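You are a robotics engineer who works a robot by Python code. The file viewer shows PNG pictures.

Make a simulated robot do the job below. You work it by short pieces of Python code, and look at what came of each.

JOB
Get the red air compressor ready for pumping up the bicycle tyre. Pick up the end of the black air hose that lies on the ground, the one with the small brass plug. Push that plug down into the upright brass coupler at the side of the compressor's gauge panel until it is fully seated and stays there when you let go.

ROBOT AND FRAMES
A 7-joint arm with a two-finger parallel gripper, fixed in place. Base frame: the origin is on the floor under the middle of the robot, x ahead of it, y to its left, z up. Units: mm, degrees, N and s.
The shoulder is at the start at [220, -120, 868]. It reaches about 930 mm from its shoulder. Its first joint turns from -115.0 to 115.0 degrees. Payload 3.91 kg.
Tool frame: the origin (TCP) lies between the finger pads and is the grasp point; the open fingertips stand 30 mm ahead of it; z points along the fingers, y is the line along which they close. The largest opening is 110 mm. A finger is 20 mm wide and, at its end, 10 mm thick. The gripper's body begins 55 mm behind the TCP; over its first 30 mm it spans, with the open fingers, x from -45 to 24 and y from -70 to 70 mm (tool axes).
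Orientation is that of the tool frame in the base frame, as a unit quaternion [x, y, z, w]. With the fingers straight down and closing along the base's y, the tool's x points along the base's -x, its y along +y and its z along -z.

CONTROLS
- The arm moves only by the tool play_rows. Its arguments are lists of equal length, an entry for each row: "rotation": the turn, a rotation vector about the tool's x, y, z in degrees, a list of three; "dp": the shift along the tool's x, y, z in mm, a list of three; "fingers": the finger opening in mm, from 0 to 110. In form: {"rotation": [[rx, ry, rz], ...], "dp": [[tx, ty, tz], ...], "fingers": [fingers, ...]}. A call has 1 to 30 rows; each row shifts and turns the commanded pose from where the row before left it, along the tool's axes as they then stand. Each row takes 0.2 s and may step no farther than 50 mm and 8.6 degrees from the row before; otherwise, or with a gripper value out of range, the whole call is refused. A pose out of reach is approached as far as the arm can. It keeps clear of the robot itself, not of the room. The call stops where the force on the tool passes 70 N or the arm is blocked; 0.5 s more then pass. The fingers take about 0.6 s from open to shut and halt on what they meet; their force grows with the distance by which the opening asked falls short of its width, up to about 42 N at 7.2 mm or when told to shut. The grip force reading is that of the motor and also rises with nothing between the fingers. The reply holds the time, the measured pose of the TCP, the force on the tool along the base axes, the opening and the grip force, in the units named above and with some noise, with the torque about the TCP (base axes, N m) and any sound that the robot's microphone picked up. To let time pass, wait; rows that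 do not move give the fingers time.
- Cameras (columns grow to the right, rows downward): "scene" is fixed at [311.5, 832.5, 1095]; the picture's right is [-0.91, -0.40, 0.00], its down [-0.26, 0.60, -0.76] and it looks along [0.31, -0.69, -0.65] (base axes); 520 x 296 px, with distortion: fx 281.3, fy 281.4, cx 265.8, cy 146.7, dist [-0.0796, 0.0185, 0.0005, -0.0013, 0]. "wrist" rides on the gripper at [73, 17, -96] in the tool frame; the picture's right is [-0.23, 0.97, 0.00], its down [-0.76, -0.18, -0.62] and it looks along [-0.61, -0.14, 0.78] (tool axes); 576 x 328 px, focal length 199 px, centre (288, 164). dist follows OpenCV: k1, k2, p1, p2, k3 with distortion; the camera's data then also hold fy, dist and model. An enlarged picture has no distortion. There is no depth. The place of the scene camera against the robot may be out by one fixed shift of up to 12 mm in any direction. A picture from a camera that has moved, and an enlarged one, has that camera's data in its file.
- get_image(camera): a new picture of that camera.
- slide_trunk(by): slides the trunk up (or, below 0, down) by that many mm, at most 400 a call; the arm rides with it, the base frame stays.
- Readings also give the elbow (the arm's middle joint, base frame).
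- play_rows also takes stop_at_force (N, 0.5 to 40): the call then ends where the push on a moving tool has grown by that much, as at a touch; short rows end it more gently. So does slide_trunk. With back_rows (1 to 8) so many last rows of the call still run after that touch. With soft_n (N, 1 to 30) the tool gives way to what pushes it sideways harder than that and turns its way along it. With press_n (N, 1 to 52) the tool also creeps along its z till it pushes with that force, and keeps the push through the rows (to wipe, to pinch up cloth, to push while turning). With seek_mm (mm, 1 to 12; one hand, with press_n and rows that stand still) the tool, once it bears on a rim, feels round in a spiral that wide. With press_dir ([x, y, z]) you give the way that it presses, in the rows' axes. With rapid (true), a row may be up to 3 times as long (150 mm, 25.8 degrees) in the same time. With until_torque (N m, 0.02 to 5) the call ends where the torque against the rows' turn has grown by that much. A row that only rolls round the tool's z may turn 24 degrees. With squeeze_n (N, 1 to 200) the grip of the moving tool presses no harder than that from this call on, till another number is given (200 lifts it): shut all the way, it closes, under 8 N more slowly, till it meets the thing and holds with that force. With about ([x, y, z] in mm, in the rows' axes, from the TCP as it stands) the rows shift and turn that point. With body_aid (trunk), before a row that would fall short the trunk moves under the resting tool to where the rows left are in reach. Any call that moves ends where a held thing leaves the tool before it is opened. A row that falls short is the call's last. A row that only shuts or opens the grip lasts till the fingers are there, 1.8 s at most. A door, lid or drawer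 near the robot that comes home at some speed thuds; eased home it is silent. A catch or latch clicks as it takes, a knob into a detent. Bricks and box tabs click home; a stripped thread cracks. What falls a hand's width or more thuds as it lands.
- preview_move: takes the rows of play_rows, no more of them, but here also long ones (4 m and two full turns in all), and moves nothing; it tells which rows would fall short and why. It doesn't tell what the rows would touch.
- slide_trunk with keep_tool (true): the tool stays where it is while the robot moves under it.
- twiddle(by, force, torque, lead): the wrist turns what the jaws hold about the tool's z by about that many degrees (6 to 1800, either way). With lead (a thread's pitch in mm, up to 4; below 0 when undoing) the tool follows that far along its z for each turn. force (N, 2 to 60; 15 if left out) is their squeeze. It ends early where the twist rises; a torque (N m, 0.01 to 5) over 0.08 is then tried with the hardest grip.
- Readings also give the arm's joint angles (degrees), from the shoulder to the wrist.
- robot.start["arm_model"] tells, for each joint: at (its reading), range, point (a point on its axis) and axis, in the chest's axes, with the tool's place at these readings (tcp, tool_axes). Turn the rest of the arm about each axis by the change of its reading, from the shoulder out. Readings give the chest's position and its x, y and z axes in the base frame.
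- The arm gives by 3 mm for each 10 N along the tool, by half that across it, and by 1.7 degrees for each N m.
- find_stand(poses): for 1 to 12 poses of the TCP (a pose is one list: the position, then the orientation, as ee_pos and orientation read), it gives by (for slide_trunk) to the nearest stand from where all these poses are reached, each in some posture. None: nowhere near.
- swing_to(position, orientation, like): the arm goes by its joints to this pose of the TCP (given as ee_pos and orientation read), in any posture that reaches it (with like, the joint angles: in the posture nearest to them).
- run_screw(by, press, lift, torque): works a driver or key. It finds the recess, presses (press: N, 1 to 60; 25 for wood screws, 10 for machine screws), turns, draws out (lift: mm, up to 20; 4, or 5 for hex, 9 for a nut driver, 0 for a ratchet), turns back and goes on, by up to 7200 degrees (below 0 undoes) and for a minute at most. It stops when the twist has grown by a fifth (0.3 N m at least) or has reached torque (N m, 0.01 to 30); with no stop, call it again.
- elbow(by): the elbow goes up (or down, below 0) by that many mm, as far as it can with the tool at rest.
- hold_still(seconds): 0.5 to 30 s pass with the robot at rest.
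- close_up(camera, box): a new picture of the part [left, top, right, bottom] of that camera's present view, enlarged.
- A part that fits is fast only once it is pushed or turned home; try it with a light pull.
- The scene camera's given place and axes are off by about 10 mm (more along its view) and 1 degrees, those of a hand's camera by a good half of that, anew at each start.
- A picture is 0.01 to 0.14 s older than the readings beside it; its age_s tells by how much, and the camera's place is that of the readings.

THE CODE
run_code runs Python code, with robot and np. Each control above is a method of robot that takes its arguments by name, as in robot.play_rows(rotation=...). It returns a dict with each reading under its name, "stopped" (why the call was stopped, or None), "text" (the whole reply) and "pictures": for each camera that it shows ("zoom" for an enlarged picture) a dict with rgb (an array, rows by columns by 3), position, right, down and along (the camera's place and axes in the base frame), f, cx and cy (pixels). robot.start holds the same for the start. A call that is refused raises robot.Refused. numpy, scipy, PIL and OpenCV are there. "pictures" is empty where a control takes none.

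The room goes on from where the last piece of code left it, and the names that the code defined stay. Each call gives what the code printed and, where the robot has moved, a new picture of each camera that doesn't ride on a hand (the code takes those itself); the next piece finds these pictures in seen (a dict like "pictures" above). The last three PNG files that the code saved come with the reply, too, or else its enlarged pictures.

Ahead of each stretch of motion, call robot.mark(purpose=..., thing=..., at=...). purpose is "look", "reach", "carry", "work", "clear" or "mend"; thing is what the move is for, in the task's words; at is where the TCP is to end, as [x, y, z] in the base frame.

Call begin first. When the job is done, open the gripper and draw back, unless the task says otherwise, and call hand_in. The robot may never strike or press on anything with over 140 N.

Request:
begin()

```text
The code runs in /workdir/runs/start0.
clock: 0.0
ee_pos: [508.2, -226.1, 738.4]
orientation: [0.0, 1.0, 0.0, -0.001]
force: [1.8, 0.2, -0.4]
moment: [0.01, 0.0, -0.01]
grip_width: 109.9
finger_force: 0.0
joint angles: [30.0, 13.2, 10.5, 140.8, -5.4, 26.3, -14.8]
elbow: [331.8, -176.4, 1230.2]
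trunk travel left (down, up): [-443.0, 547.0]
chest position: [220.3, -0.7, 867.5]
chest axes: [[1.0, -0.0002, -0.0008], [0.0002, 1.0, 0.0007], [0.0008, -0.0007, 1.0]]
at 0 s; pictures: scene
```

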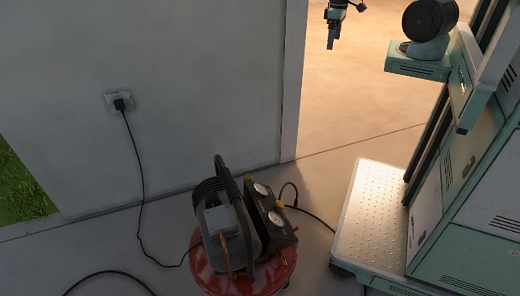

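```python
from PIL import Image
import cv2, json
print({k:v for k,v in robot.start.items() if k not in('pictures',)})
def save(p,name,sc=1):
    im=Image.fromarray(p['rgb'])
    if sc!=1: im=im.resize((im.width*sc,im.height*sc),Image.LANCZOS)
    im.save(name)
s=robot.get_image(camera='scene')['pictures']['scene']
w=robot.get_image(camera='wrist')['pictures']['wrist']
save(s,'s.png',3); save(w,'w.png',3)
print({k:v for k,v in w.items() if k!='rgb'})
print({k:v for k,v in s.items() if k!='rgb'})
```

```text
{'stopped': None, 'text': 'clock: 0.0\nee_pos: [508.2, -226.1, 738.4]\norientation: [0.0, 1.0, 0.0, -0.001]\nforce: [1.8, 0.2, -0.4]\nmoment: [0.01, 0.0, -0.01]\ngrip_width: 109.9\nfinger_force: 0.0\njoint angles: [30.0, 13.2, 10.5, 140.8, -5.4, 26.3, -14.8]\nelbow: [331.8, -176.4, 1230.2]\ntrunk travel left (down, up): [-443.0, 547.0]\nchest position: [220.3, -0.7, 867.5]\nchest axes: [[1.0, -0.0002, -0.0008], [0.0002, 1.0, 0.0007], [0.0008, -0.0007, 1.0]]', 'clock': 0.0, 'ee_pos': [508.2, -226.1, 738.4], 'orientation': [0.0, 1.0, 0.0, -0.001], 'force': [1.8, 0.2, -0.4], 'moment': [0.01, 0.0, -0.01], 'grip_width': 109.9, 'finger_force': 0.0, 'joint angles': [30.0, 13.2, 10.5, 140.8, -5.4, 26.3, -14.8], 'elbow': [331.8, -176.4, 1230.2], 'trunk travel left (down, up)': [-443.0, 547.0], 'chest position': [220.3, -0.7, 867.5], 'chest axes': [[1.0, -0.0002, -0.0008], [0.0002, 1.0, 0.0007], [0.0008, -0.0007, 1.0]], 'arm_model': {'at': [29.96, 13.21, 10.55, 140.79, -5.41, 26.33, -14.83], 'range': [[-112.0, 112.0], [-18.0, 155.0], [-147.0, 147.0], [2.0, 147.0], [-164.0, 164.0], [-115.0, 115.0], [-172.0, 172.0]], 'point': [[-0.6, -119.5, -99.5], [-0.7, -119.4, 0.5], [21.9, -132.4, 111.9], [109.6, -174.9, 363.5], [188.0, -199.4, 283.3], [286.8, -225.6, 77.2], [286.8, -225.7, 7.2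]], 'axis': [[0.0008, -0.0007, -1.0], [0.4994, 0.8664, -0.0002], [0.1972, -0.1135, 0.9738], [0.3365, 0.9408, 0.0415], [0.4293, -0.1141, -0.8959], [0.256, 0.9667, -0.0004], [0.0006, -0.0006, -1.0]], 'slides': [False, False, False, False, False, False, False], 'tcp': [286.9, -225.7, -127.8], 'tool_axes': [[-1.0, 0.0001, -0.0006], [0.0001, 1.0, -0.0006], [0.0006, -0.0006, -1.0]]}}
{'position': array([ 435.1, -209.9,  834.2]), 'right': array([0.2275, 0.9738, 0.0016]), 'down': array([ 0.7632, -0.1794,  0.6208]), 'along': array([ 0.6049, -0.14  , -0.7839]), 'f': 199.3, 'cx': 288.0, 'cy': 164.0, 'age_s': 0.033}
{'position': array([ 311.5,  832.5, 1095. ]), 'right': array([-0.9147, -0.404 ,  0.    ]), 'down': array([-0.2646,  0.599 , -0.7558]), 'along': array([ 0.3054, -0.6913, -0.6548]), 'f': 281.3, 'cx': 265.8, 'cy': 146.7, 'fy': 281.4, 'dist': array([-0.0796,  0.0185,  0.0005, -0.0013,  0.    ]), 'model': 'radial', 'age_s': 0.101}
at 0 s; pictures: s.png, w.png
```

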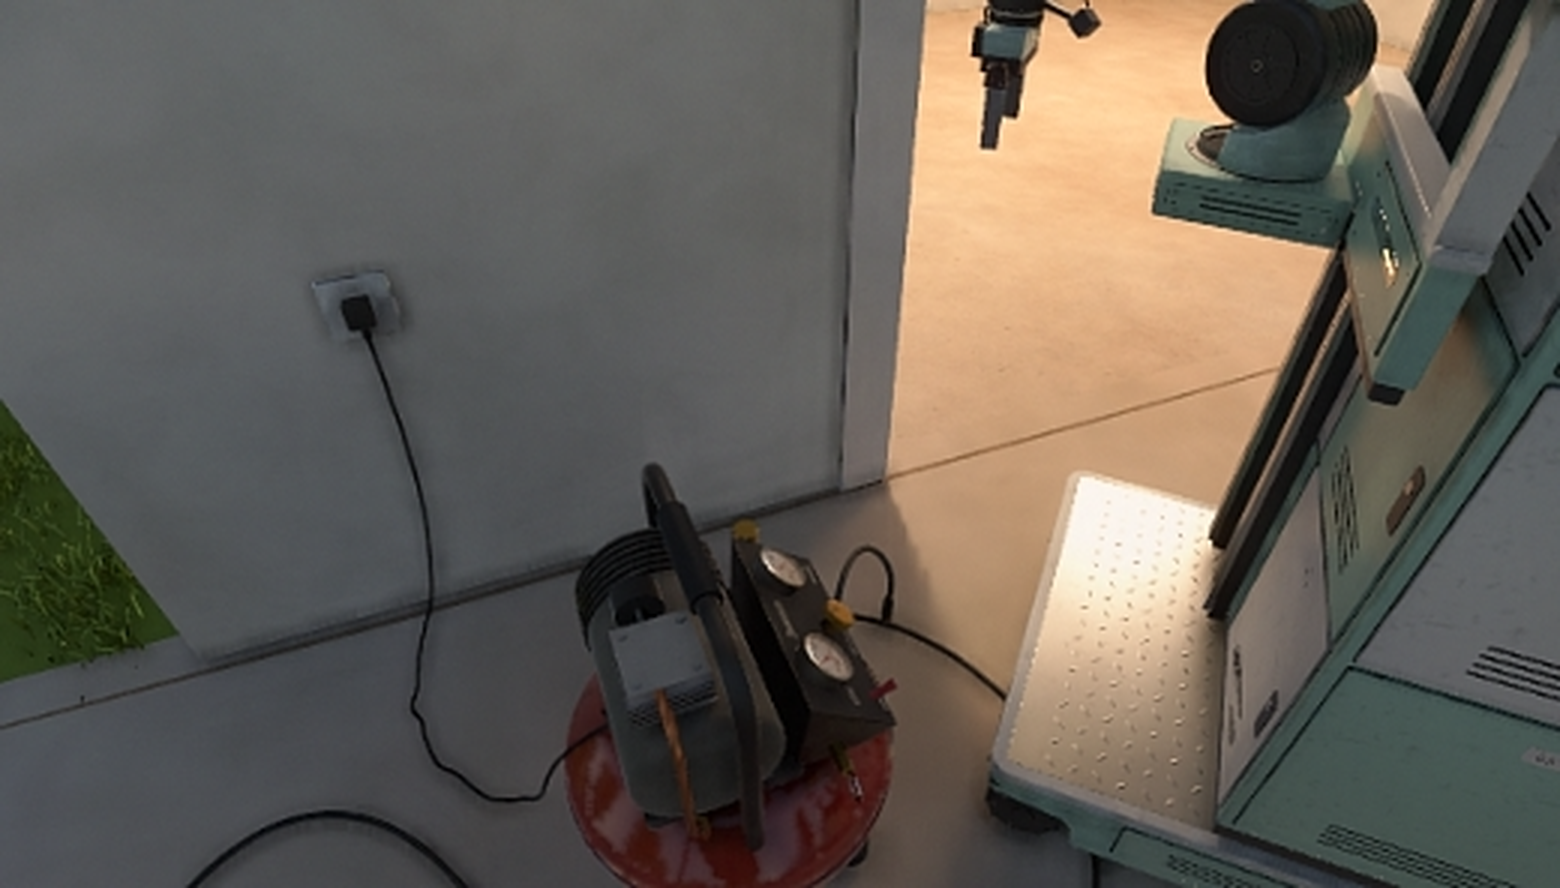

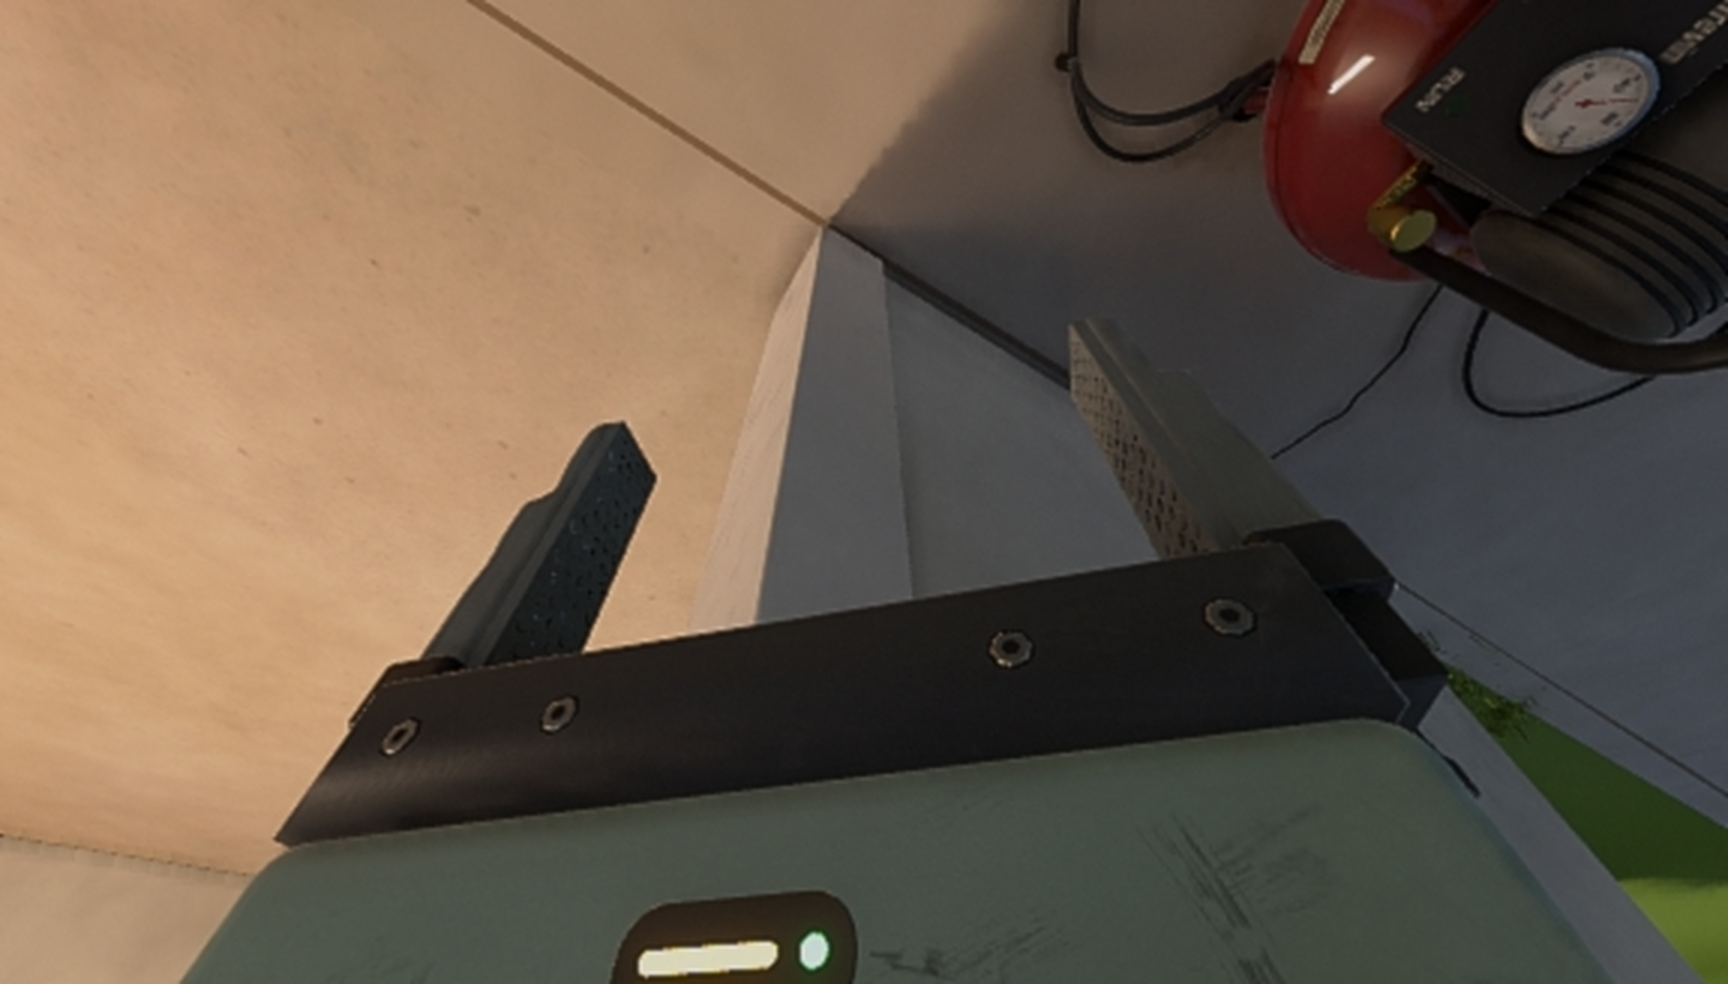

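```python
def zoom(cam,box,name=None,gam=1.0,sc=1):
    p=robot.close_up(camera=cam,box=box)['pictures']['zoom']
    if name:
        a=(255*(p['rgb']/255.)**gam).astype(np.uint8)
        im=Image.fromarray(a)
        if sc!=1: im=im.resize((int(im.width*sc),int(im.height*sc)),Image.LANCZOS)
        im.save(name)
    return p
z1=zoom('scene',[235,160,345,240],'z1.png',0.6,2)
z2=zoom('wrist',[335,0,445,70],'z2.png',0.6,2)
z3=zoom('wrist',[435,35,505,105],'z3.png',0.6,2)
for z in (z1,z2,z3): print(z['rgb'].shape,{k:v for k,v in z.items() if k!='rgb'})
```

```text
(295, 520, 3) {'position': array([ 311.5,  832.5, 1095. ]), 'right': array([-0.9147, -0.404 ,  0.    ]), 'down': array([-0.2646,  0.599 , -0.7558]), 'along': array([ 0.3054, -0.6913, -0.6548]), 'f': 1021.3, 'cx': 169.9, 'cy': -48.5, 'age_s': 0.101}
(328, 576, 3) {'position': array([ 435.1, -209.9,  834.2]), 'right': array([0.2275, 0.9738, 0.0016]), 'down': array([ 0.7632, -0.1794,  0.6208]), 'along': array([ 0.6049, -0.14  , -0.7839]), 'f': 934.1, 'cx': -189.9, 'cy': 768.5, 'age_s': 0.033}
(328, 576, 3) {'position': array([ 435.1, -209.9,  834.2]), 'right': array([0.2275, 0.9738, 0.0016]), 'down': array([ 0.7632, -0.1794,  0.6208]), 'along': array([ 0.6049, -0.14  , -0.7839]), 'f': 934.1, 'cx': -564.8, 'cy': 604.5, 'age_s': 0.033}
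at 0 s; pictures: z1.png, z2.png, z3.png
```

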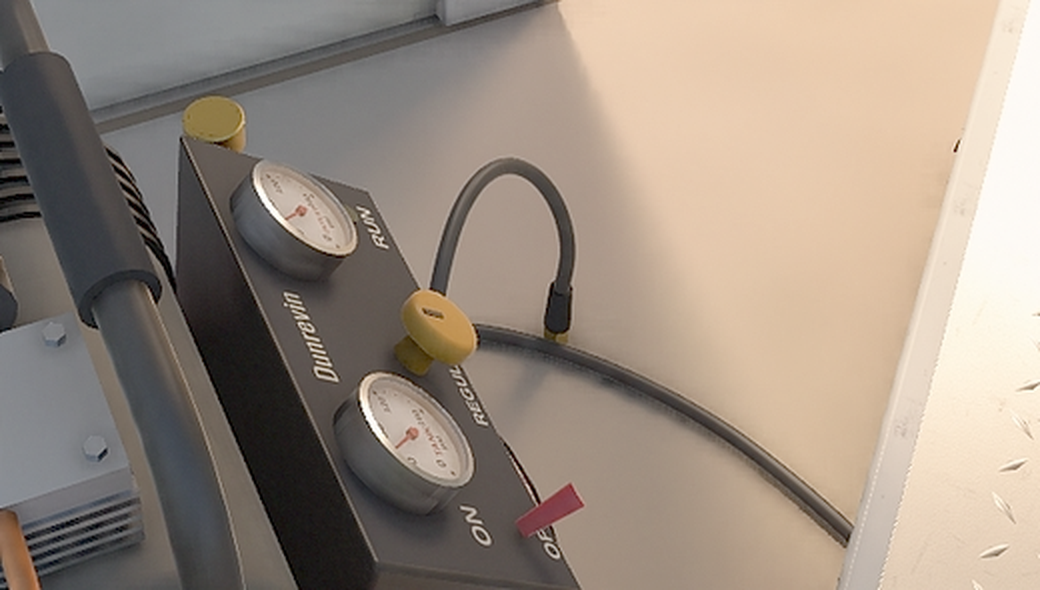

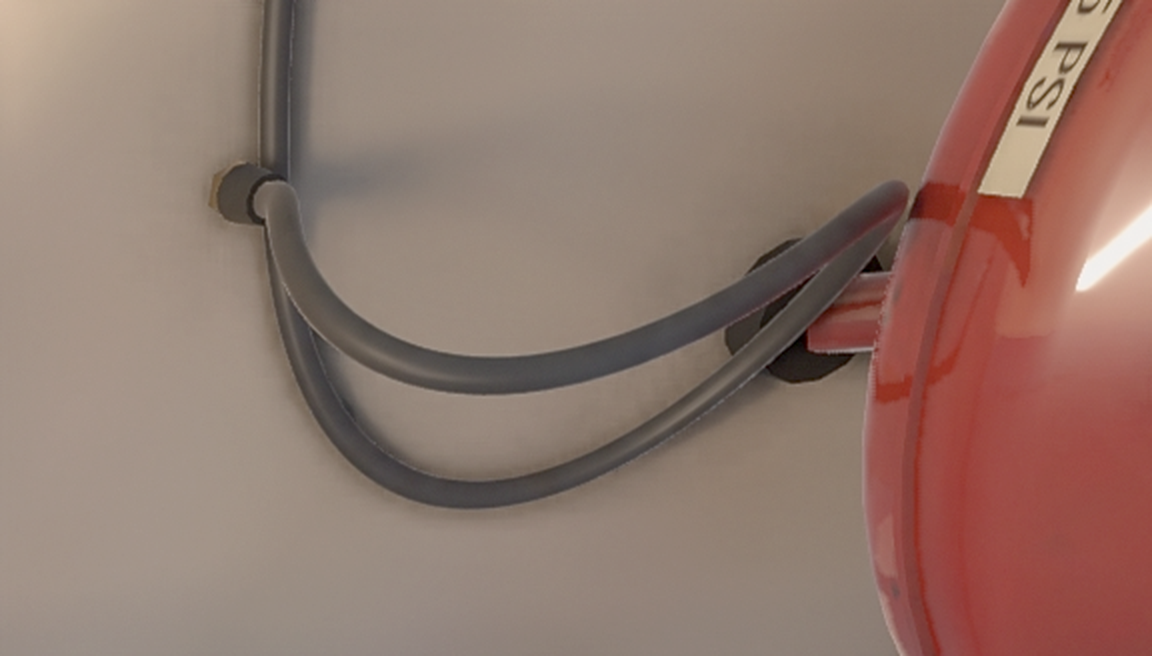

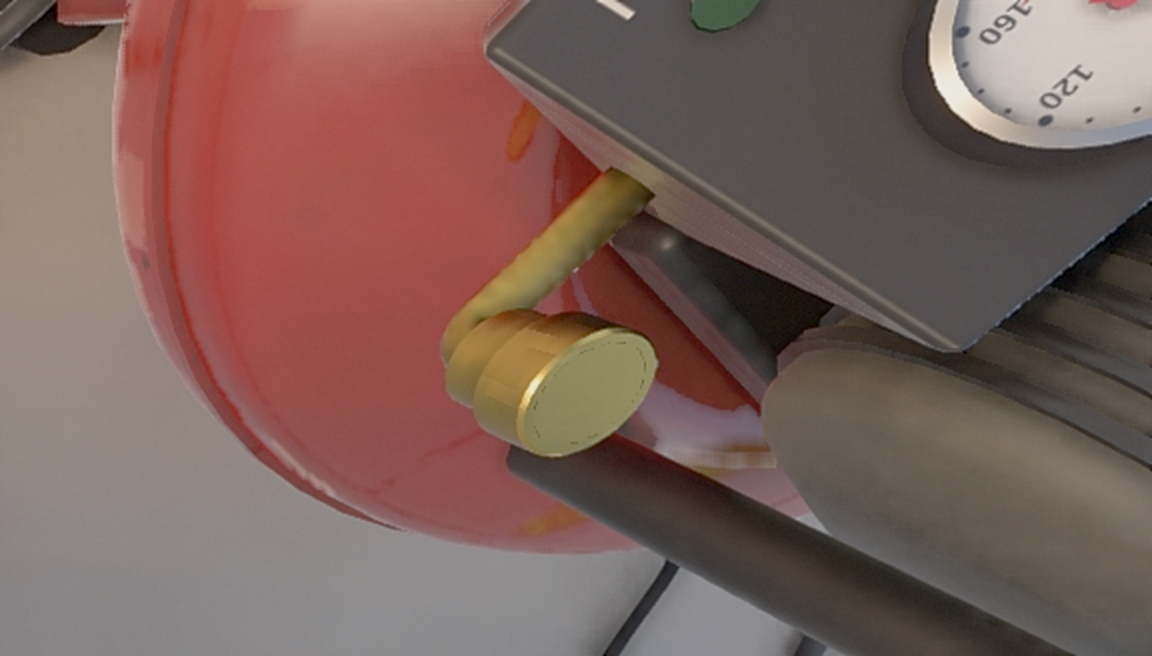

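```python
from scipy.spatial.transform import Rotation as R
np.set_printoptions(precision=2,suppress=True)
def ray(p,u,v,sc=1):
    u=(u+0.5)/sc-0.5; v=(v+0.5)/sc-0.5
    if 'dist' in p:
        K=np.array([[p['f'],0,p['cx']],[0,p['fy'],p['cy']],[0,0,1]])
        x,y=cv2.undistortPoints(np.array([[[u,v]]],float),K,np.array(p['dist']))[0,0]
    else:
        x=(u-p['cx'])/p['f']; y=(v-p['cy'])/p['f']
    d=np.array(p['along'])+x*np.array(p['right'])+y*np.array(p['down'])
    return np.array(p['position'],float), d/np.linalg.norm(d)
def tri(*rs):
    A=np.zeros((3,3));b=np.zeros(3)
    for o,d in rs:
        M=np.eye(3)-np.outer(d,d);A+=M;b+=M@o
    X=np.linalg.solve(A,b)
    return X,[float(np.linalg.norm(np.cross(X-o,d))) for o,d in rs]
def atz(r,z):
    o,d=r; return o+d*(z-o[2])/d[2]
def proj(p,X,sc=1):
    q=np.array(X,float)-np.array(p['position'])
    x=q@np.array(p['right'])/(q@np.array(p['along'])); y=q@np.array(p['down'])/(q@np.array(p['along']))
    if 'dist' in p:
        k1,k2,p1,p2,k3=p['dist']; r2=x*x+y*y; f=1+k1*r2+k2*r2*r2
        x,y=x*f+2*p1*x*y+p2*(r2+2*x*x), y*f+p1*(r2+2*y*y)+2*p2*x*y
    return (np.stack([p['cx']+p['f']*x,p['cy']+p['f']*y],-1)+0.5)*sc-0.5
print('coupler top',tri(ray(z1,214,117,2),ray(z3,590,391,2)))
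print('sleeve top',tri(ray(z1,561,289,2),ray(z2,268,199,2)))
print('hex',tri(ray(z1,556,335,2),ray(z2,233,188,2)))
z4=zoom('scene',[270,175,320,215],'z1.png',0.6,2)
z5=zoom('wrist',[335,5,375,35],'z2.png',0.6,2)
z6=zoom('scene',[0,200,260,296],'z3.png',0.6,2)
for z in (z4,z5): print(z['rgb'].shape,{k:v for k,v in z.items() if k!='rgb'})
```

```text
coupler top (array([666.2 , 195.35, 321.41]), [2.0674930672253917, 2.067493067225034])
sleeve top (array([522.52,   2.94,  31.34]), [2.0768789223713826, 2.076878922371364])
hex (array([521.96,   3.23, -16.9 ]), [1.688399932056689, 1.6883999320566467])
(295, 520, 3) {'position': array([ 311.5,  832.5, 1095. ]), 'right': array([-0.91, -0.4 ,  0.  ]), 'down': array([-0.26,  0.6 , -0.76]), 'along': array([ 0.31, -0.69, -0.65]), 'f': 2051.6, 'cx': 45.2, 'cy': -206.7, 'age_s': 0.101}
(328, 576, 3) {'position': array([ 435.1, -209.9,  834.2]), 'right': array([0.23, 0.97, 0.  ]), 'down': array([ 0.76, -0.18,  0.62]), 'along': array([ 0.6 , -0.14, -0.78]), 'f': 2179.5, 'cx': -444.5, 'cy': 1738.4, 'age_s': 0.033}
at 0 s; pictures: z1.png, z2.png, z3.png
```

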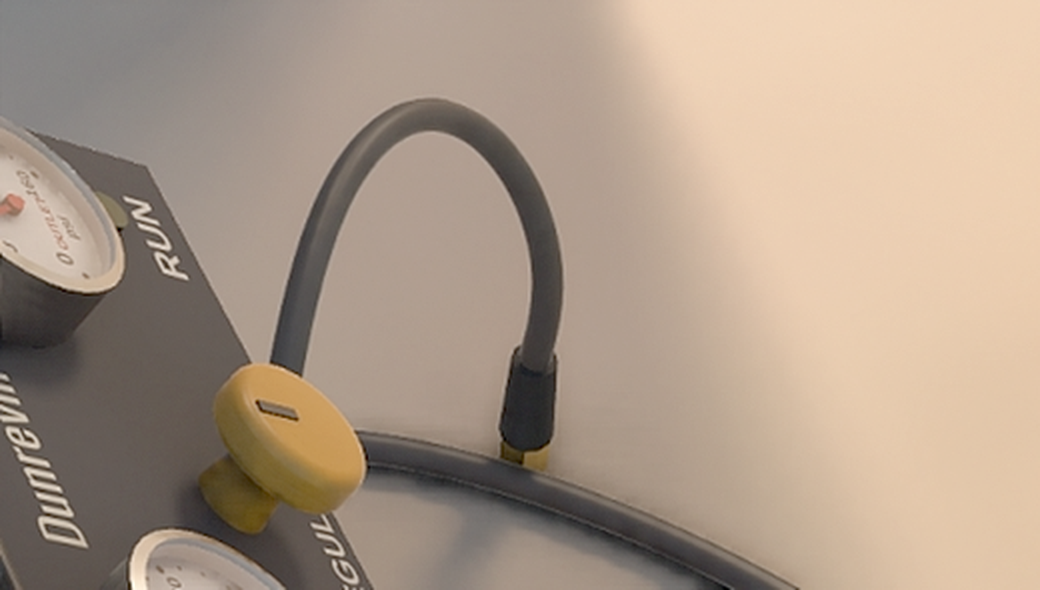

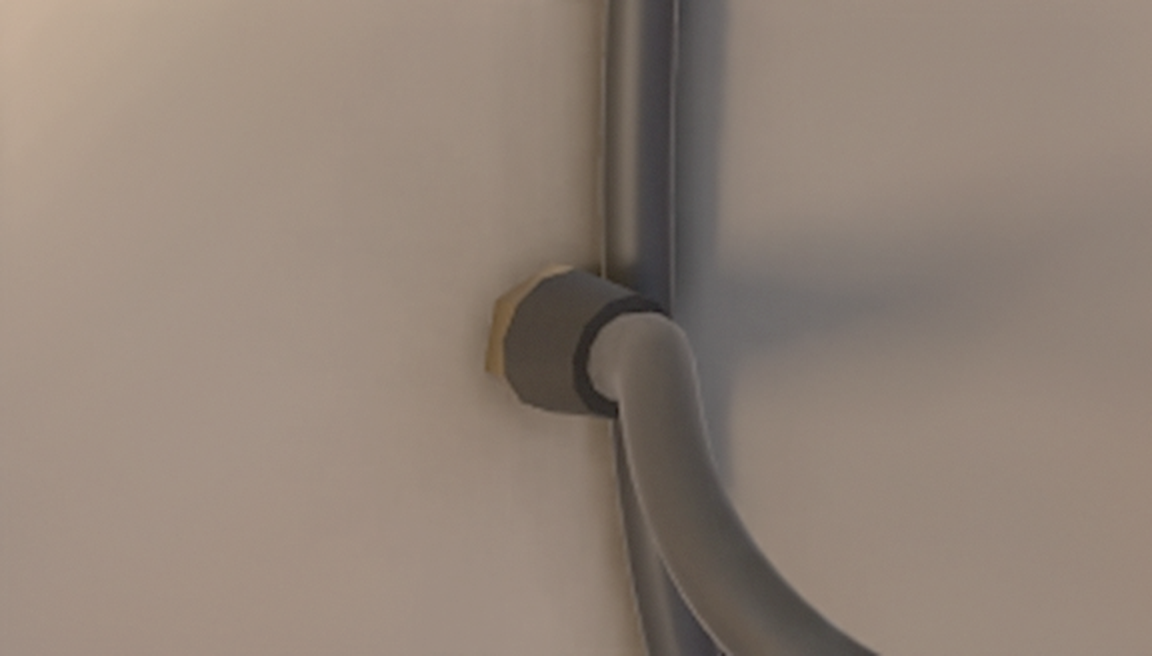

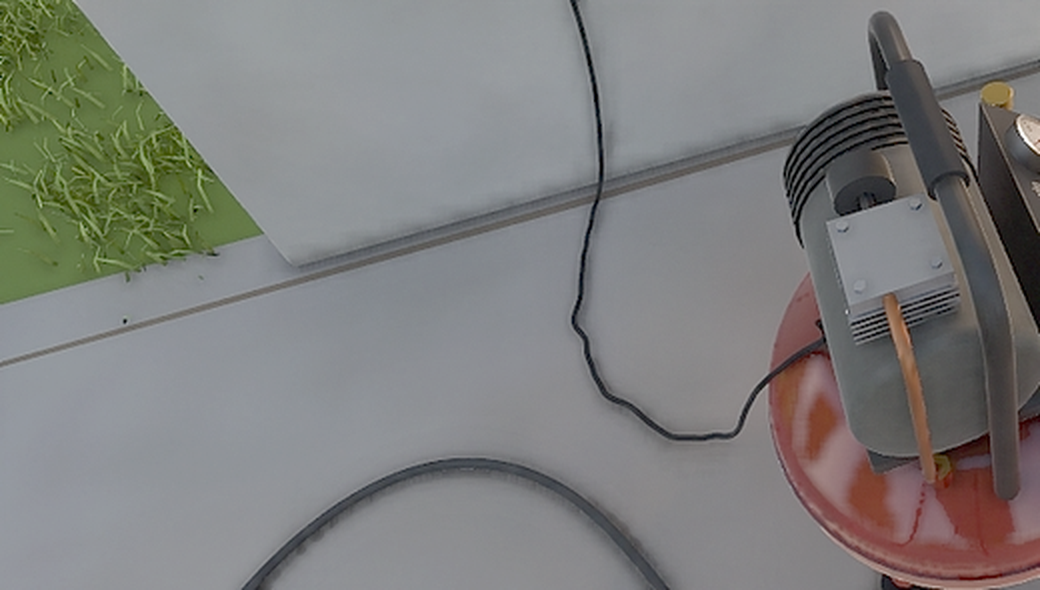

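```python
c1=zoom('wrist',[170,125,240,185],'z1.png',0.6,2)
c2=zoom('wrist',[335,90,405,150],'z2.png',0.6,2)
c3=zoom('scene',[305,0,385,55],'z3.png',0.7,2)
for c in (c1,c2,c3): print({k:v for k,v in c.items() if k in('f','cx','cy')})
P0=np.array(robot.start['ee_pos']);R0=R.from_quat(robot.start['orientation'])
for y,c in((-55,c1),(55,c2)):
    for x in(-10,10):
        X=P0+R0.apply([x,y,30]); print(x,y,proj(c,X,2),proj(c3,X,2))
# floor points
for nm,a,b in [('corner',(888,480),(826,224)),('frame',(841,491),(884,262))]:
    print(nm,atz(ray(s,*a,3),0),atz(ray(w,*b,3),0),tri(ray(s,*a,3),ray(w,*b,3)))
```

```text
{'f': 1089.8, 'cx': 741.7, 'cy': 213.2}
{'f': 1089.8, 'cx': -160.3, 'cy': 404.5}
{'f': 1396.3, 'cx': -146.1, 'cy': 755.3}
-10 -55 [788.91 400.01] [379.08 406.72]
10 -55 [663.85 171.37] [430.2  414.05]
-10 55 [538.09 479.84] [306.72 505.75]
10 55 [541.84 196.41] [361.26 514.24]
corner [ 622.59 -289.42    0.  ] [ 628.64 -306.25    0.  ] (array([ 630.31, -308.41,  -18.13]), [2.4757847838491296, 2.4757847838492153])
frame [ 692.75 -226.16    0.  ] [ 693.64 -242.29    0.  ] (array([ 698.9 , -242.96,  -17.35]), [0.10683627995504724, 0.10683627995482776])
at 0 s; pictures: z1.png, z2.png, z3.png
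```

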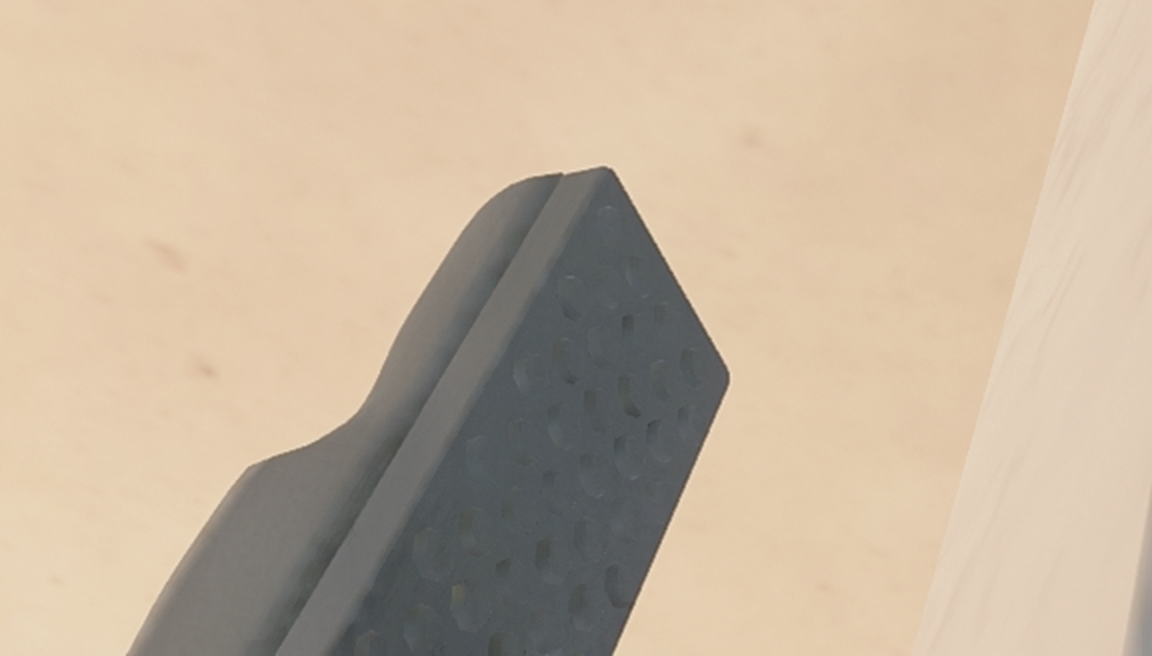

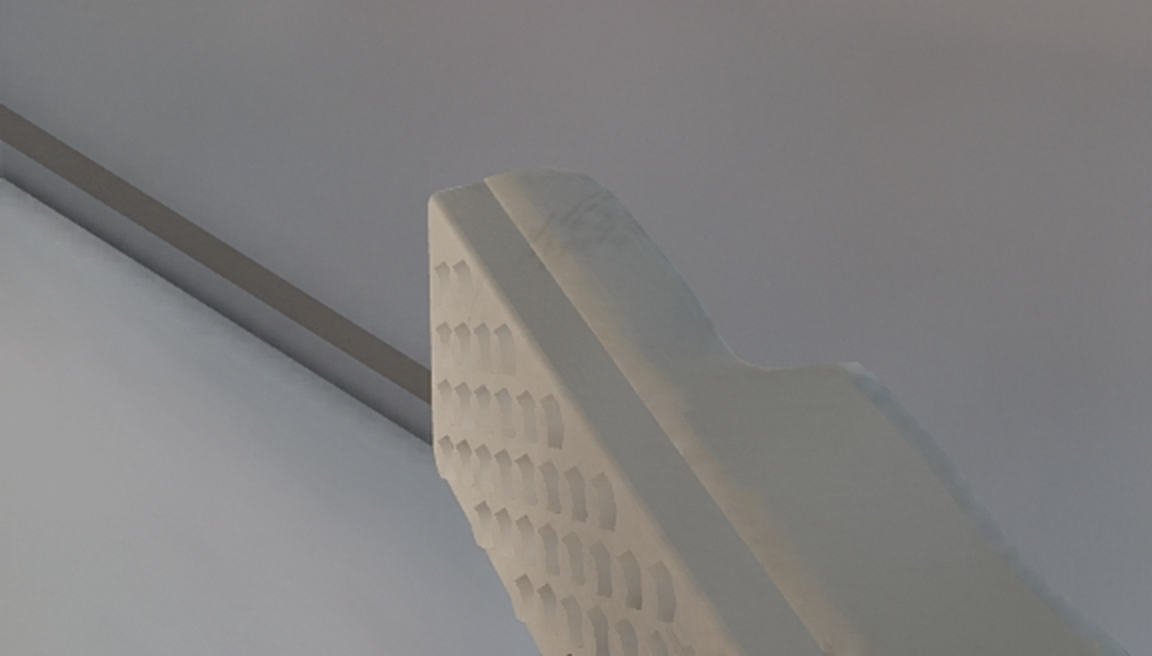

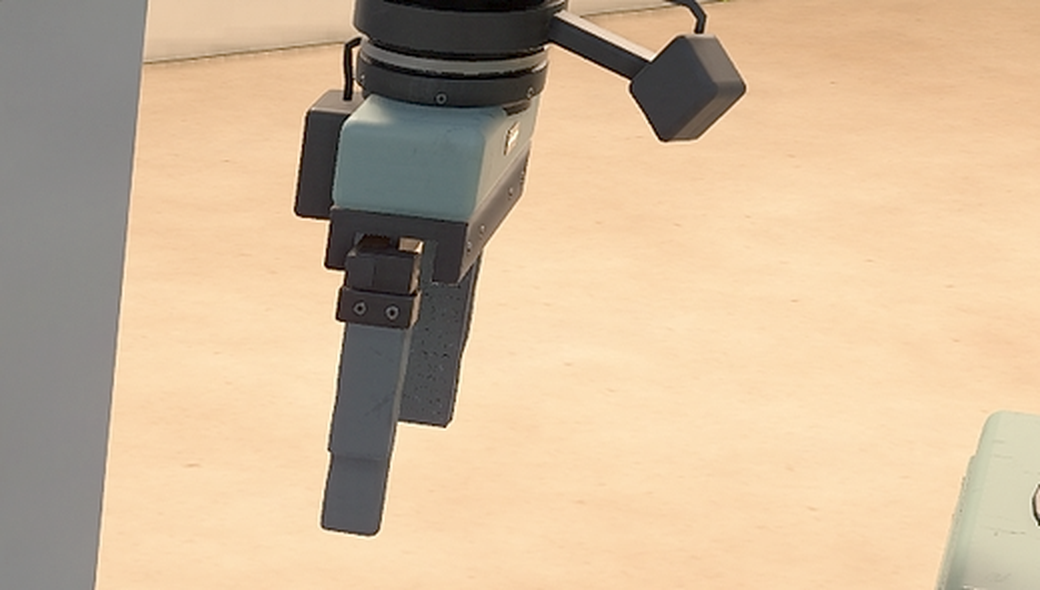

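```python
from scipy.optimize import least_squares
def camR(p):
    M=np.array([p['right'],p['down'],p['along']],float).T
    U,_,Vt=np.linalg.svd(M); return U@Vt
Rtc=R0.as_matrix().T@camR(w); ttc=R0.inv().apply(np.array(w['position'])-P0)
print(Rtc,ttc)
CAL={'w':np.zeros(6),'s':np.zeros(6)}
def kind(p): return 's' if np.allclose(p['position'],[311.5,832.5,1095.],atol=0.2) else 'w'
def fix(p,cal=None):
    c=(cal or CAL)[kind(p)]
    M=camR(p); M2=M@R.from_rotvec(np.radians(c[3:])).as_matrix()
    q={k:v for k,v in p.items() if k!='rgb'}; q['position']=np.array(p['position'])+M@c[:3]
    q['right'],q['down'],q['along']=M2.T
    return q
# observations: name -> list of (pic,u,v,sc,sigma_px)
OBS={}; KNOWN={}; ZPRI={}
def ob(n,p,u,v,sc,sig=2): OBS.setdefault(n,[]).append((p,u,v,sc,sig))
for n,(x,y),c,uv,uv3 in [('f1',(10,-55),c1,(609,164),(449,428)),('f2',(-10,-55),c1,(732,379),None),('f3',(10,55),c2,(427,192),(381,532)),('f4',(-10,55),c2,(434,468),(325,523))]:
    KNOWN[n]=(P0+R0.apply([x,y,30]),0.5); ob(n,c,*uv,2,3)
    if uv3: ob(n,c3,*uv3,2,3)
ob('corner',s,888,480,3);ob('corner',w,826,224,3);ZPRI['corner']=(0,1)
ob('frame',s,841,491,3);ob('frame',w,884,262,3);ZPRI['frame']=(0,1)
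ob('ctop',z1,214,117,2);ob('ctop',z3,590,391,2)
ob('stop',z4,535,360,2,3);ob('stop',z5,633,357,2,3)
ob('sbot',z4,526,430,2,3);ob('sbot',z5,574,343,2,3)
ob('pan1',z1,368,190,2);ob('pan1',z3,484,48,2,3)
ob('pan2',z1,183,137,2);ob('pan2',z3,958,351,2,3)
def solve(verbose=True):
    global PTS
    names=list(OBS)
    X0=[]
    for n in names:
        if n in KNOWN: X0.append(KNOWN[n][0])
        elif len(OBS[n])==1: p,u,v,sc,_=OBS[n][0]; X0.append(atz(ray(fix(p),u,v,sc),ZPRI[n][0]))
        else: X0.append(tri(*[ray(fix(p),u,v,sc) for p,u,v,sc,_ in OBS[n]])[0])
    def res(x,det=False):
        cal={'w':x[:6],'s':x[6:12]}; r=[x[:6]/np.array([4,4,5,.5,.5,.5]),x[6:12]/np.array([10,10,14,.8,.8,.8])]
        cache={};D={}
        for i,n in enumerate(names):
            X=x[12+3*i:15+3*i]
            for p,u,v,sc,sg in OBS[n]:
                if id(p) not in cache: cache[id(p)]=fix(p,cal)
                e=proj(cache[id(p)],X,sc)-[u,v]; r.append(e/sg); D.setdefault(n,[]).append(np.round(e,1).tolist())
            if n in KNOWN: r.append((X-KNOWN[n][0])/KNOWN[n][1])
            if n in ZPRI: r.append([(X[2]-ZPRI[n][0])/ZPRI[n][1]])
        return D if det else np.concatenate(r)
    sol=least_squares(res,np.concatenate([CAL['w'],CAL['s']]+X0),loss='soft_l1',f_scale=2)
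    x=sol.x; CAL['w']=x[:6];CAL['s']=x[6:12]
    sd=np.sqrt(np.diag(np.linalg.pinv(sol.jac.T@sol.jac)))
    PTS={n:x[12+3*i:15+3*i] for i,n in enumerate(names)}
    if verbose:
        print('w',x[:6],sd[:6]);print('s',x[6:12],sd[6:12]);D=res(x,True)
        for i,n in enumerate(names): print(n,PTS[n],sd[12+3*i:15+3*i],D[n])
solve()
S=fix(s);W=fix(w)
print('wall far',atz(ray(S,200,662,3),0))
for z in (100,150,200,250):
    print(z,'platform',atz(ray(S,1072,472,3),z),atz(ray(S,992,768,3),z),atz(ray(S,1215,830,3),z))
```

```text
[[-0.23 -0.76 -0.61]
 [ 0.97 -0.18 -0.14]
 [-0.   -0.62  0.78]] [ 73.29  16.2  -95.65]
w [ 4.73  0.93 -4.27 -0.17  0.23  0.06] [1.29 1.08 0.78 0.4  0.42 0.24]
s [-2.79 -6.05  4.59  0.06 -0.12 -0.13] [5.84 7.16 8.34 0.32 0.33 0.34]
f1 [ 498.39 -281.09  708.61] [0.39 0.41 0.45] [[-0.3, -0.7], [-0.5, 1.1]]
f2 [ 517.94 -281.16  708.29] [0.4  0.4  0.45] [[0.3, 0.5]]
f3 [ 498.07 -171.16  708.33] [0.37 0.38 0.45] [[0.2, 0.1], [-0.4, -0.8]]
f4 [ 518.15 -171.05  708.33] [0.39 0.37 0.44] [[-0.1, 0.0], [0.4, -0.5]]
corner [ 632.32 -298.68   -0.01] [5.48 5.61 0.99] [[0.2, -0.1], [0.1, 0.1]]
frame [ 699.21 -234.21   -0.01] [5.8  5.76 0.99] [[1.6, 0.6], [0.4, 1.2]]
ctop [666.52 198.58 333.17] [3.65 4.97 3.41] [[1.0, 0.7], [0.1, 0.6]]
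stop [525.63   8.72  50.04] [4.89 4.88 4.26] [[-0.6, -0.2], [-0.1, -0.3]]
sbot [525.86   9.45  14.77] [5.14 5.08 4.48] [[-0.7, -0.2], [-0.1, -0.3]]
pan1 [589.35 178.2  291.93] [3.72 4.84 3.47] [[1.1, 0.6], [0.3, 1.2]]
pan2 [657.69 248.27 372.58] [3.56 5.24 3.43] [[-1.4, -0.9], [-0.4, -1.7]]
wall far [1475.93  535.75    0.  ]
100 platform [ 315.2  -345.81  100.  ] [306.16 249.7  100.  ] [ 34.63 223.48 100.  ]
150 platform [ 315.3  -286.98  150.  ] [306.71 278.66 150.  ] [ 48.8  253.75 150.  ]
200 platform [ 315.39 -228.14  200.  ] [307.25 307.61 200.  ] [ 62.97 284.03 200.  ]
250 platform [ 315.48 -169.31  250.  ] [307.8  336.57 250.  ] [ 77.14 314.3  250.  ]
at 0 s; pictures: none, as the robot has not moved
```

```python
from scipy.interpolate import splprep,splev
def curve(pts,n=400):
    t,_=splprep(np.array(pts,float).T,s=0,k=3); return np.array(splev(np.linspace(0,1,n),t)).T
cw=curve([(268,199),(281,205),(286,240),(302,285),(340,335),(400,365),(480,376),(560,370),(640,345),(720,310),(800,260),(860,210),(895,190)])
Z2=fix(z2);Z4=fix(z4);Z1=fix(z1);Z3=fix(z3)
for a in [(535,360),(547,290),(535,215),(500,155),(435,113),(380,140),(335,200),(305,280),(288,360)]:
    rs=[tri(ray(Z4,*a,2),ray(Z2,*b,2)) for b in cw]
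    e=np.array([r[1][0] for r in rs])
    idx=[i for i in range(len(e)) if e[i]==e[max(0,i-5):i+6].min() and e[i]<2]
    print(a,[(rs[i][0].round(),round(e[i],1)) for i in idx])
print('ground',[atz(ray(Z2,*b,2),6).round() for b in [(280,0),(278,180),(290,330),(330,420),(400,480),(480,494),(600,460),(700,405),(780,345)]])
print('ground scene',[atz(ray(Z1,*b,2),6).round() for b in [(480,333),(560,350),(700,415),(850,535)]], atz(ray(S,1095,870,3),6))
# sizes
def size(p,a,b,X,sc=2):
    o,d1=ray(p,*a,sc);_,d2=ray(p,*b,sc); return np.linalg.norm(d1-d2)*np.linalg.norm(X-o)
print('hose',size(Z4,(531,290),(563,290),PTS['stop']),'sl top',size(Z4,(512,358),(558,362),PTS['stop']),'sl bot',size(Z4,(499,428),(555,432),PTS['sbot']),'coupler',size(Z1,(183,117),(246,117),PTS['ctop']))
z7=zoom('scene',[284,192,308,212],'z1.png',0.5,2)
z8=zoom('scene',[232,165,268,192],'z2.png',0.5,2)
z9=zoom('wrist',[400,0,576,135],'z3.png',0.55,2)
```

```text
(535, 360) [(array([525.,   9.,  50.]), np.float64(0.1))]
(547, 290) [(array([525.,   4.,  80.]), np.float64(0.1))]
(535, 215) [(array([533.,  -2., 106.]), np.float64(0.0))]
(500, 155) [(array([546.,  -1., 129.]), np.float64(0.1))]
(435, 113) [(array([563.,  15., 157.]), np.float64(0.0)), (array([538., 100., 255.]), np.float64(0.0))]
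(380, 140) [(array([572.,  40., 167.]), np.float64(0.0)), (array([556.,  90., 226.]), np.float64(0.0))]
(335, 200) [(array([575.,  69., 169.]), np.float64(0.0)), (array([574.,  74., 174.]), np.float64(0.0))]
(305, 280) [(array([583.,  71., 130.]), np.float64(0.0)), (array([573.,  97., 164.]), np.float64(0.0))]
(288, 360) [(array([588.,  67.,  85.]), np.float64(0.0)), (array([568., 124., 161.]), np.float64(0.0))]
ground [array([474.,  24.,   6.]), array([525.,  23.,   6.]), array([573.,  26.,   6.]), array([607.,  41.,   6.]), array([634.,  68.,   6.]), array([646.,  99.,   6.]), array([644., 144.,   6.]), array([634., 180.,   6.]), array([620., 207.,   6.])]
ground scene [array([571.,  31.,   6.]), array([518.,  22.,   6.]), array([421.,  34.,   6.]), array([314.,  80.,   6.])] [147.59 280.34   6.  ]
hose 10.21323051888386 sl top 14.67684654596141 sl bot 18.16069793957772 coupler 32.04338034677947
at 0 s; pictures: z1.png, z2.png, z3.png
```

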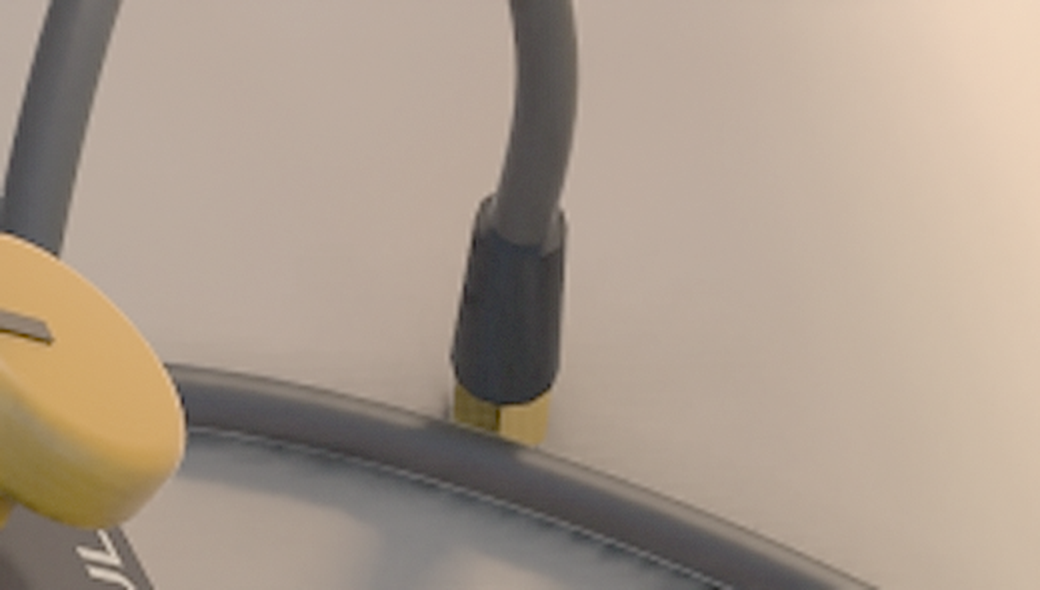

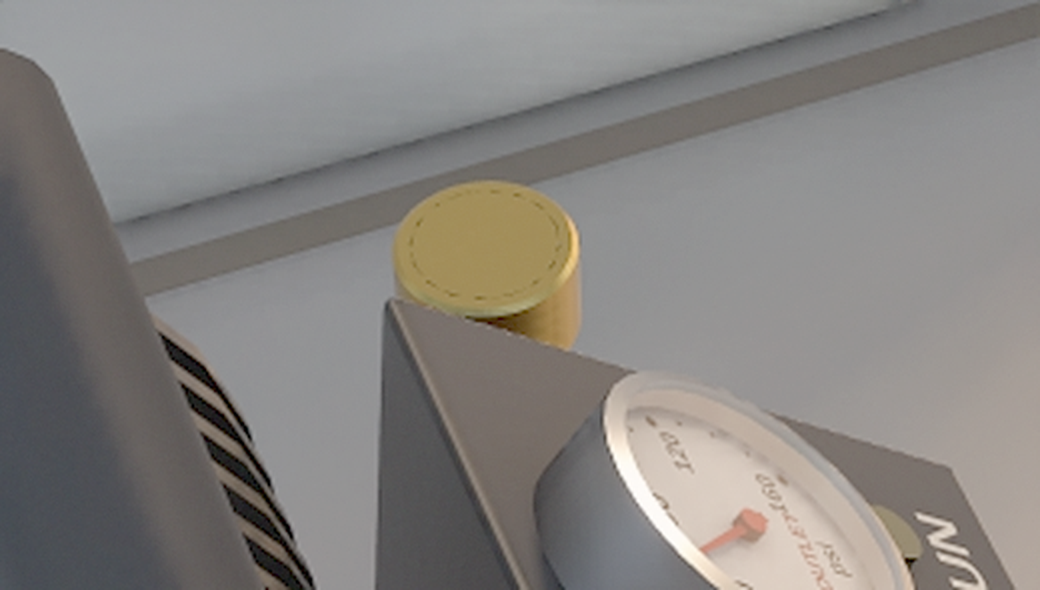

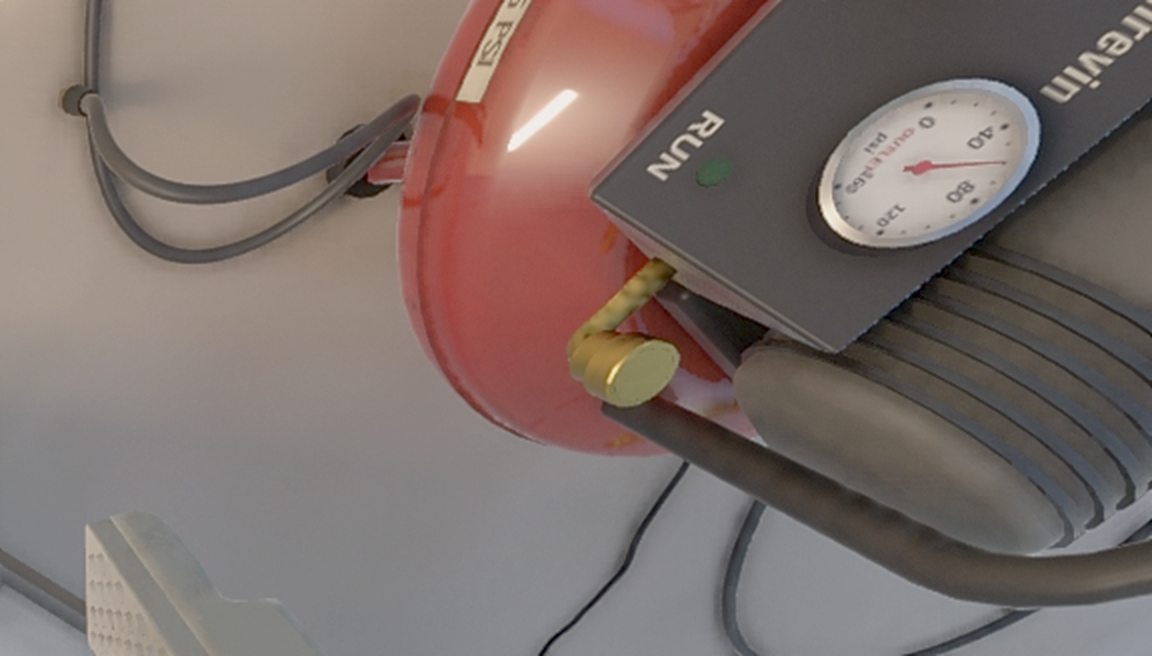

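```python
AM=robot.start['arm_model']
def fk(q,chest):
    T=np.eye(4);pts=[]
    for i in range(7):
        p=np.array(AM['point'][i]);a=np.array(AM['axis'][i]);a=a/np.linalg.norm(a)
        pts.append(T[:3,:3]@p+T[:3,3]+chest)
        Ri=R.from_rotvec(a*np.radians(q[i]-AM['at'][i])).as_matrix()
        Ti=np.eye(4);Ti[:3,:3]=Ri;Ti[:3,3]=p-Ri@p;T=T@Ti
    return T[:3,:3]@np.array(AM['tcp'])+T[:3,3]+chest, R.from_matrix(T[:3,:3]@np.array(AM['tool_axes']).T), np.array(pts)
def ori(az,th):
    a,t=np.radians([az,th]); z=np.array([np.cos(t)*np.cos(a),np.cos(t)*np.sin(a),-np.sin(t)]); y=np.array([-np.sin(a),np.cos(a),0])
    return R.from_matrix(np.array([np.cross(y,z),y,z]).T)
def ik(P,Rr,chest,q0,j3=0):
    def f(q):
        p,r,_=fk(q,chest); return np.r_[p-P,200*(r*Rr.inv()).as_rotvec(),0.3*(q[2]-j3)]
    return least_squares(f,q0).x
def walld(X):
    a=np.array([632,-299.]);d=np.array([0.711,0.703]);t=max(0,(X[:2]-a)@d);return np.linalg.norm(X[:2]-a-t*d)
q0=np.array(AM['at'])
for dz in(-250,-320):
  ch=np.array([220.3,-0.7,867.5+dz])
  for nm,G,az,back in[('pre',[526,9,37],45,150),('grasp',[526,9,37],45,18),('lift',[540,20,400],50,18),('ins',[666,198,360],55,18),('ins',[666,198,360],90,18)]:
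    Rr=ori(az,45);P=np.array(G)-Rr.apply([0,0,back]);q=ik(P,Rr,ch,np.array([0,70,0,110,0,-50,0.]));pts=fk(q,ch)[2]
    print(dz,nm,q.round(),pts[3].round(),pts[5].round(),round(walld(pts[3])))
poses=[list(np.array(G)-ori(az,45).apply([0,0,18]))+list(ori(az,45).as_quat()) for G,az in[([526,9,37],45),([666,198,360],55),([666,198,430],55),([666,198,360],90)]]
print(robot.find_stand(poses=poses)['text'])
def mkrows(P,Rr,way,fing):
    rot=[];dp=[]
    for Pn,Rn in way:
        dp.append(Rr.inv().apply(Pn-P).tolist());rot.append(np.degrees((Rr.inv()*Rn).as_rotvec()).tolist());P,Rr=Pn,Rn
    f=[float(x) for x in fing] if np.ndim(fing) else [float(fing)]*len(dp)
    return dict(rotation=rot,dp=dp,fingers=f)
def line(P,Rr,P2,R2,n,ease=True,via=None):
    rv=(Rr.inv()*R2).as_rotvec();out=[]
    for i in range(1,n+1):
        t=i/n
        if ease: t=0.35*t+0.65*(0.5-0.5*np.cos(np.pi*t))
        X=P+(P2-P)*t if via is None else (1-t)**2*P+2*t*(1-t)*np.array(via)+t*t*P2
        out.append((X,Rr*R.from_rotvec(rv*t)))
    return out
Rg=ori(45,45)
print(robot.preview_move(**mkrows(P0,R0,line(P0,R0,np.array([526,9,37.])-Rg.apply([0,0,18]),Rg,25),60))['text'])
```

```text
-250 pre [ 21.  97.   0. 133. -41. -77. -46.] [ 570. -251.  533.] [ 349. -169.  288.] 78
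-250 grasp [ -5. 104.   0. 112. -28. -75. -23.] [580. -87. 492.] [ 415. -103.  195.] 187
-250 lift [ -5.  38.   0. 156. -37. -56. -12.] [483. -97. 895.] [ 439. -101.  558.] 248
-250 ins [-28.  48.   0. 122. -33. -37.   7.] [492.  25. 845.] [576.  69. 518.] 329
-250 ins [-20.  52.  -0. 108. -91. -42.  29.] [524. -10. 823.] [666.  40. 518.] 281
-320 pre [ 21.  88.  -0. 145. -41. -79. -47.] [ 578. -254.  525.] [ 349. -169.  288.] 70
-320 grasp [ -5.  94.  -0. 125. -28. -78. -24.] [596. -86. 482.] [ 415. -103.  195.] 177
-320 lift [ -5.  20.  -0. 157. -47. -43.   3.] [ 385. -105.  894.] [ 439. -101.  558.] 314
-320 ins [-28.  37.   0. 125. -40. -30.  16.] [451.   3. 828.] [576.  69. 518.] 342
-320 ins [-20.  43.  -0. 110. -99. -42.  39.] [490. -23. 802.] [666.  40. 518.] 296
by: -200.0
would fall short: row 7, 19, 20, 21, 22, 23, 24, 25 (row 7: joint 4 at its end (1 is at the shoulder); short by 32.0 mm and 3.0 degrees; the last pose is in reach with the trunk moved by -200.0 mm; with body_aid the robot looks for a place from which the rows are in reach)
at 0 s; pictures: scene
```

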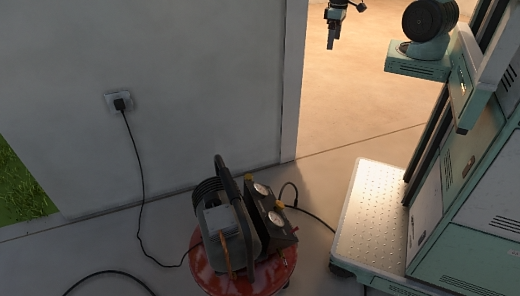

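```python
Rg=ori(40,45); G=np.array([526,9,37.])
robot.mark(purpose='reach',thing='end of the black air hose with the brass plug',at=(G-Rg.apply([0,0,18])).round().tolist())
r=robot.slide_trunk(by=-250); print(r['text'])
w1=robot.get_image(camera='wrist')['pictures']['wrist']
def saveg(p,name,gam=0.6,sc=3):
    Image.fromarray((255*(p['rgb']/255.)**gam).astype(np.uint8)).resize((p['rgb'].shape[1]*sc,p['rgb'].shape[0]*sc),Image.LANCZOS).save(name)
saveg(w1,'w.png')
for n in('stop','ctop','corner','pan1','pan2'): print(n,proj(fix(w1),PTS[n]))
```

```text
clock: 3.5
ee_pos: [508.3, -226.5, 490.3]
orientation: [0.0, 1.0, 0.001, -0.002]
force: [-0.3, -0.1, -0.7]
moment: [0.01, 0.01, -0.02]
grip_width: 109.9
finger_force: 0.2
joint angles: [30.2, 13.1, 10.8, 140.7, -5.4, 26.6, -14.8]
elbow: [329.5, -172.4, 980.8]
trunk travel left (down, up): [-193.0, 797.0]
chest position: [221.6, -0.2, 619.6]
chest axes: [[1.0, 0.0, -0.0007], [0.0, 1.0, 0.0007], [0.0007, -0.0007, 1.0]]
stop [388.45  28.2 ]
ctop [596.69 125.18]
corner [271.39  96.85]
pan1 [582.9   64.93]
pan2 [689.23 125.64]
at 3 s; pictures: scene, w.png
```

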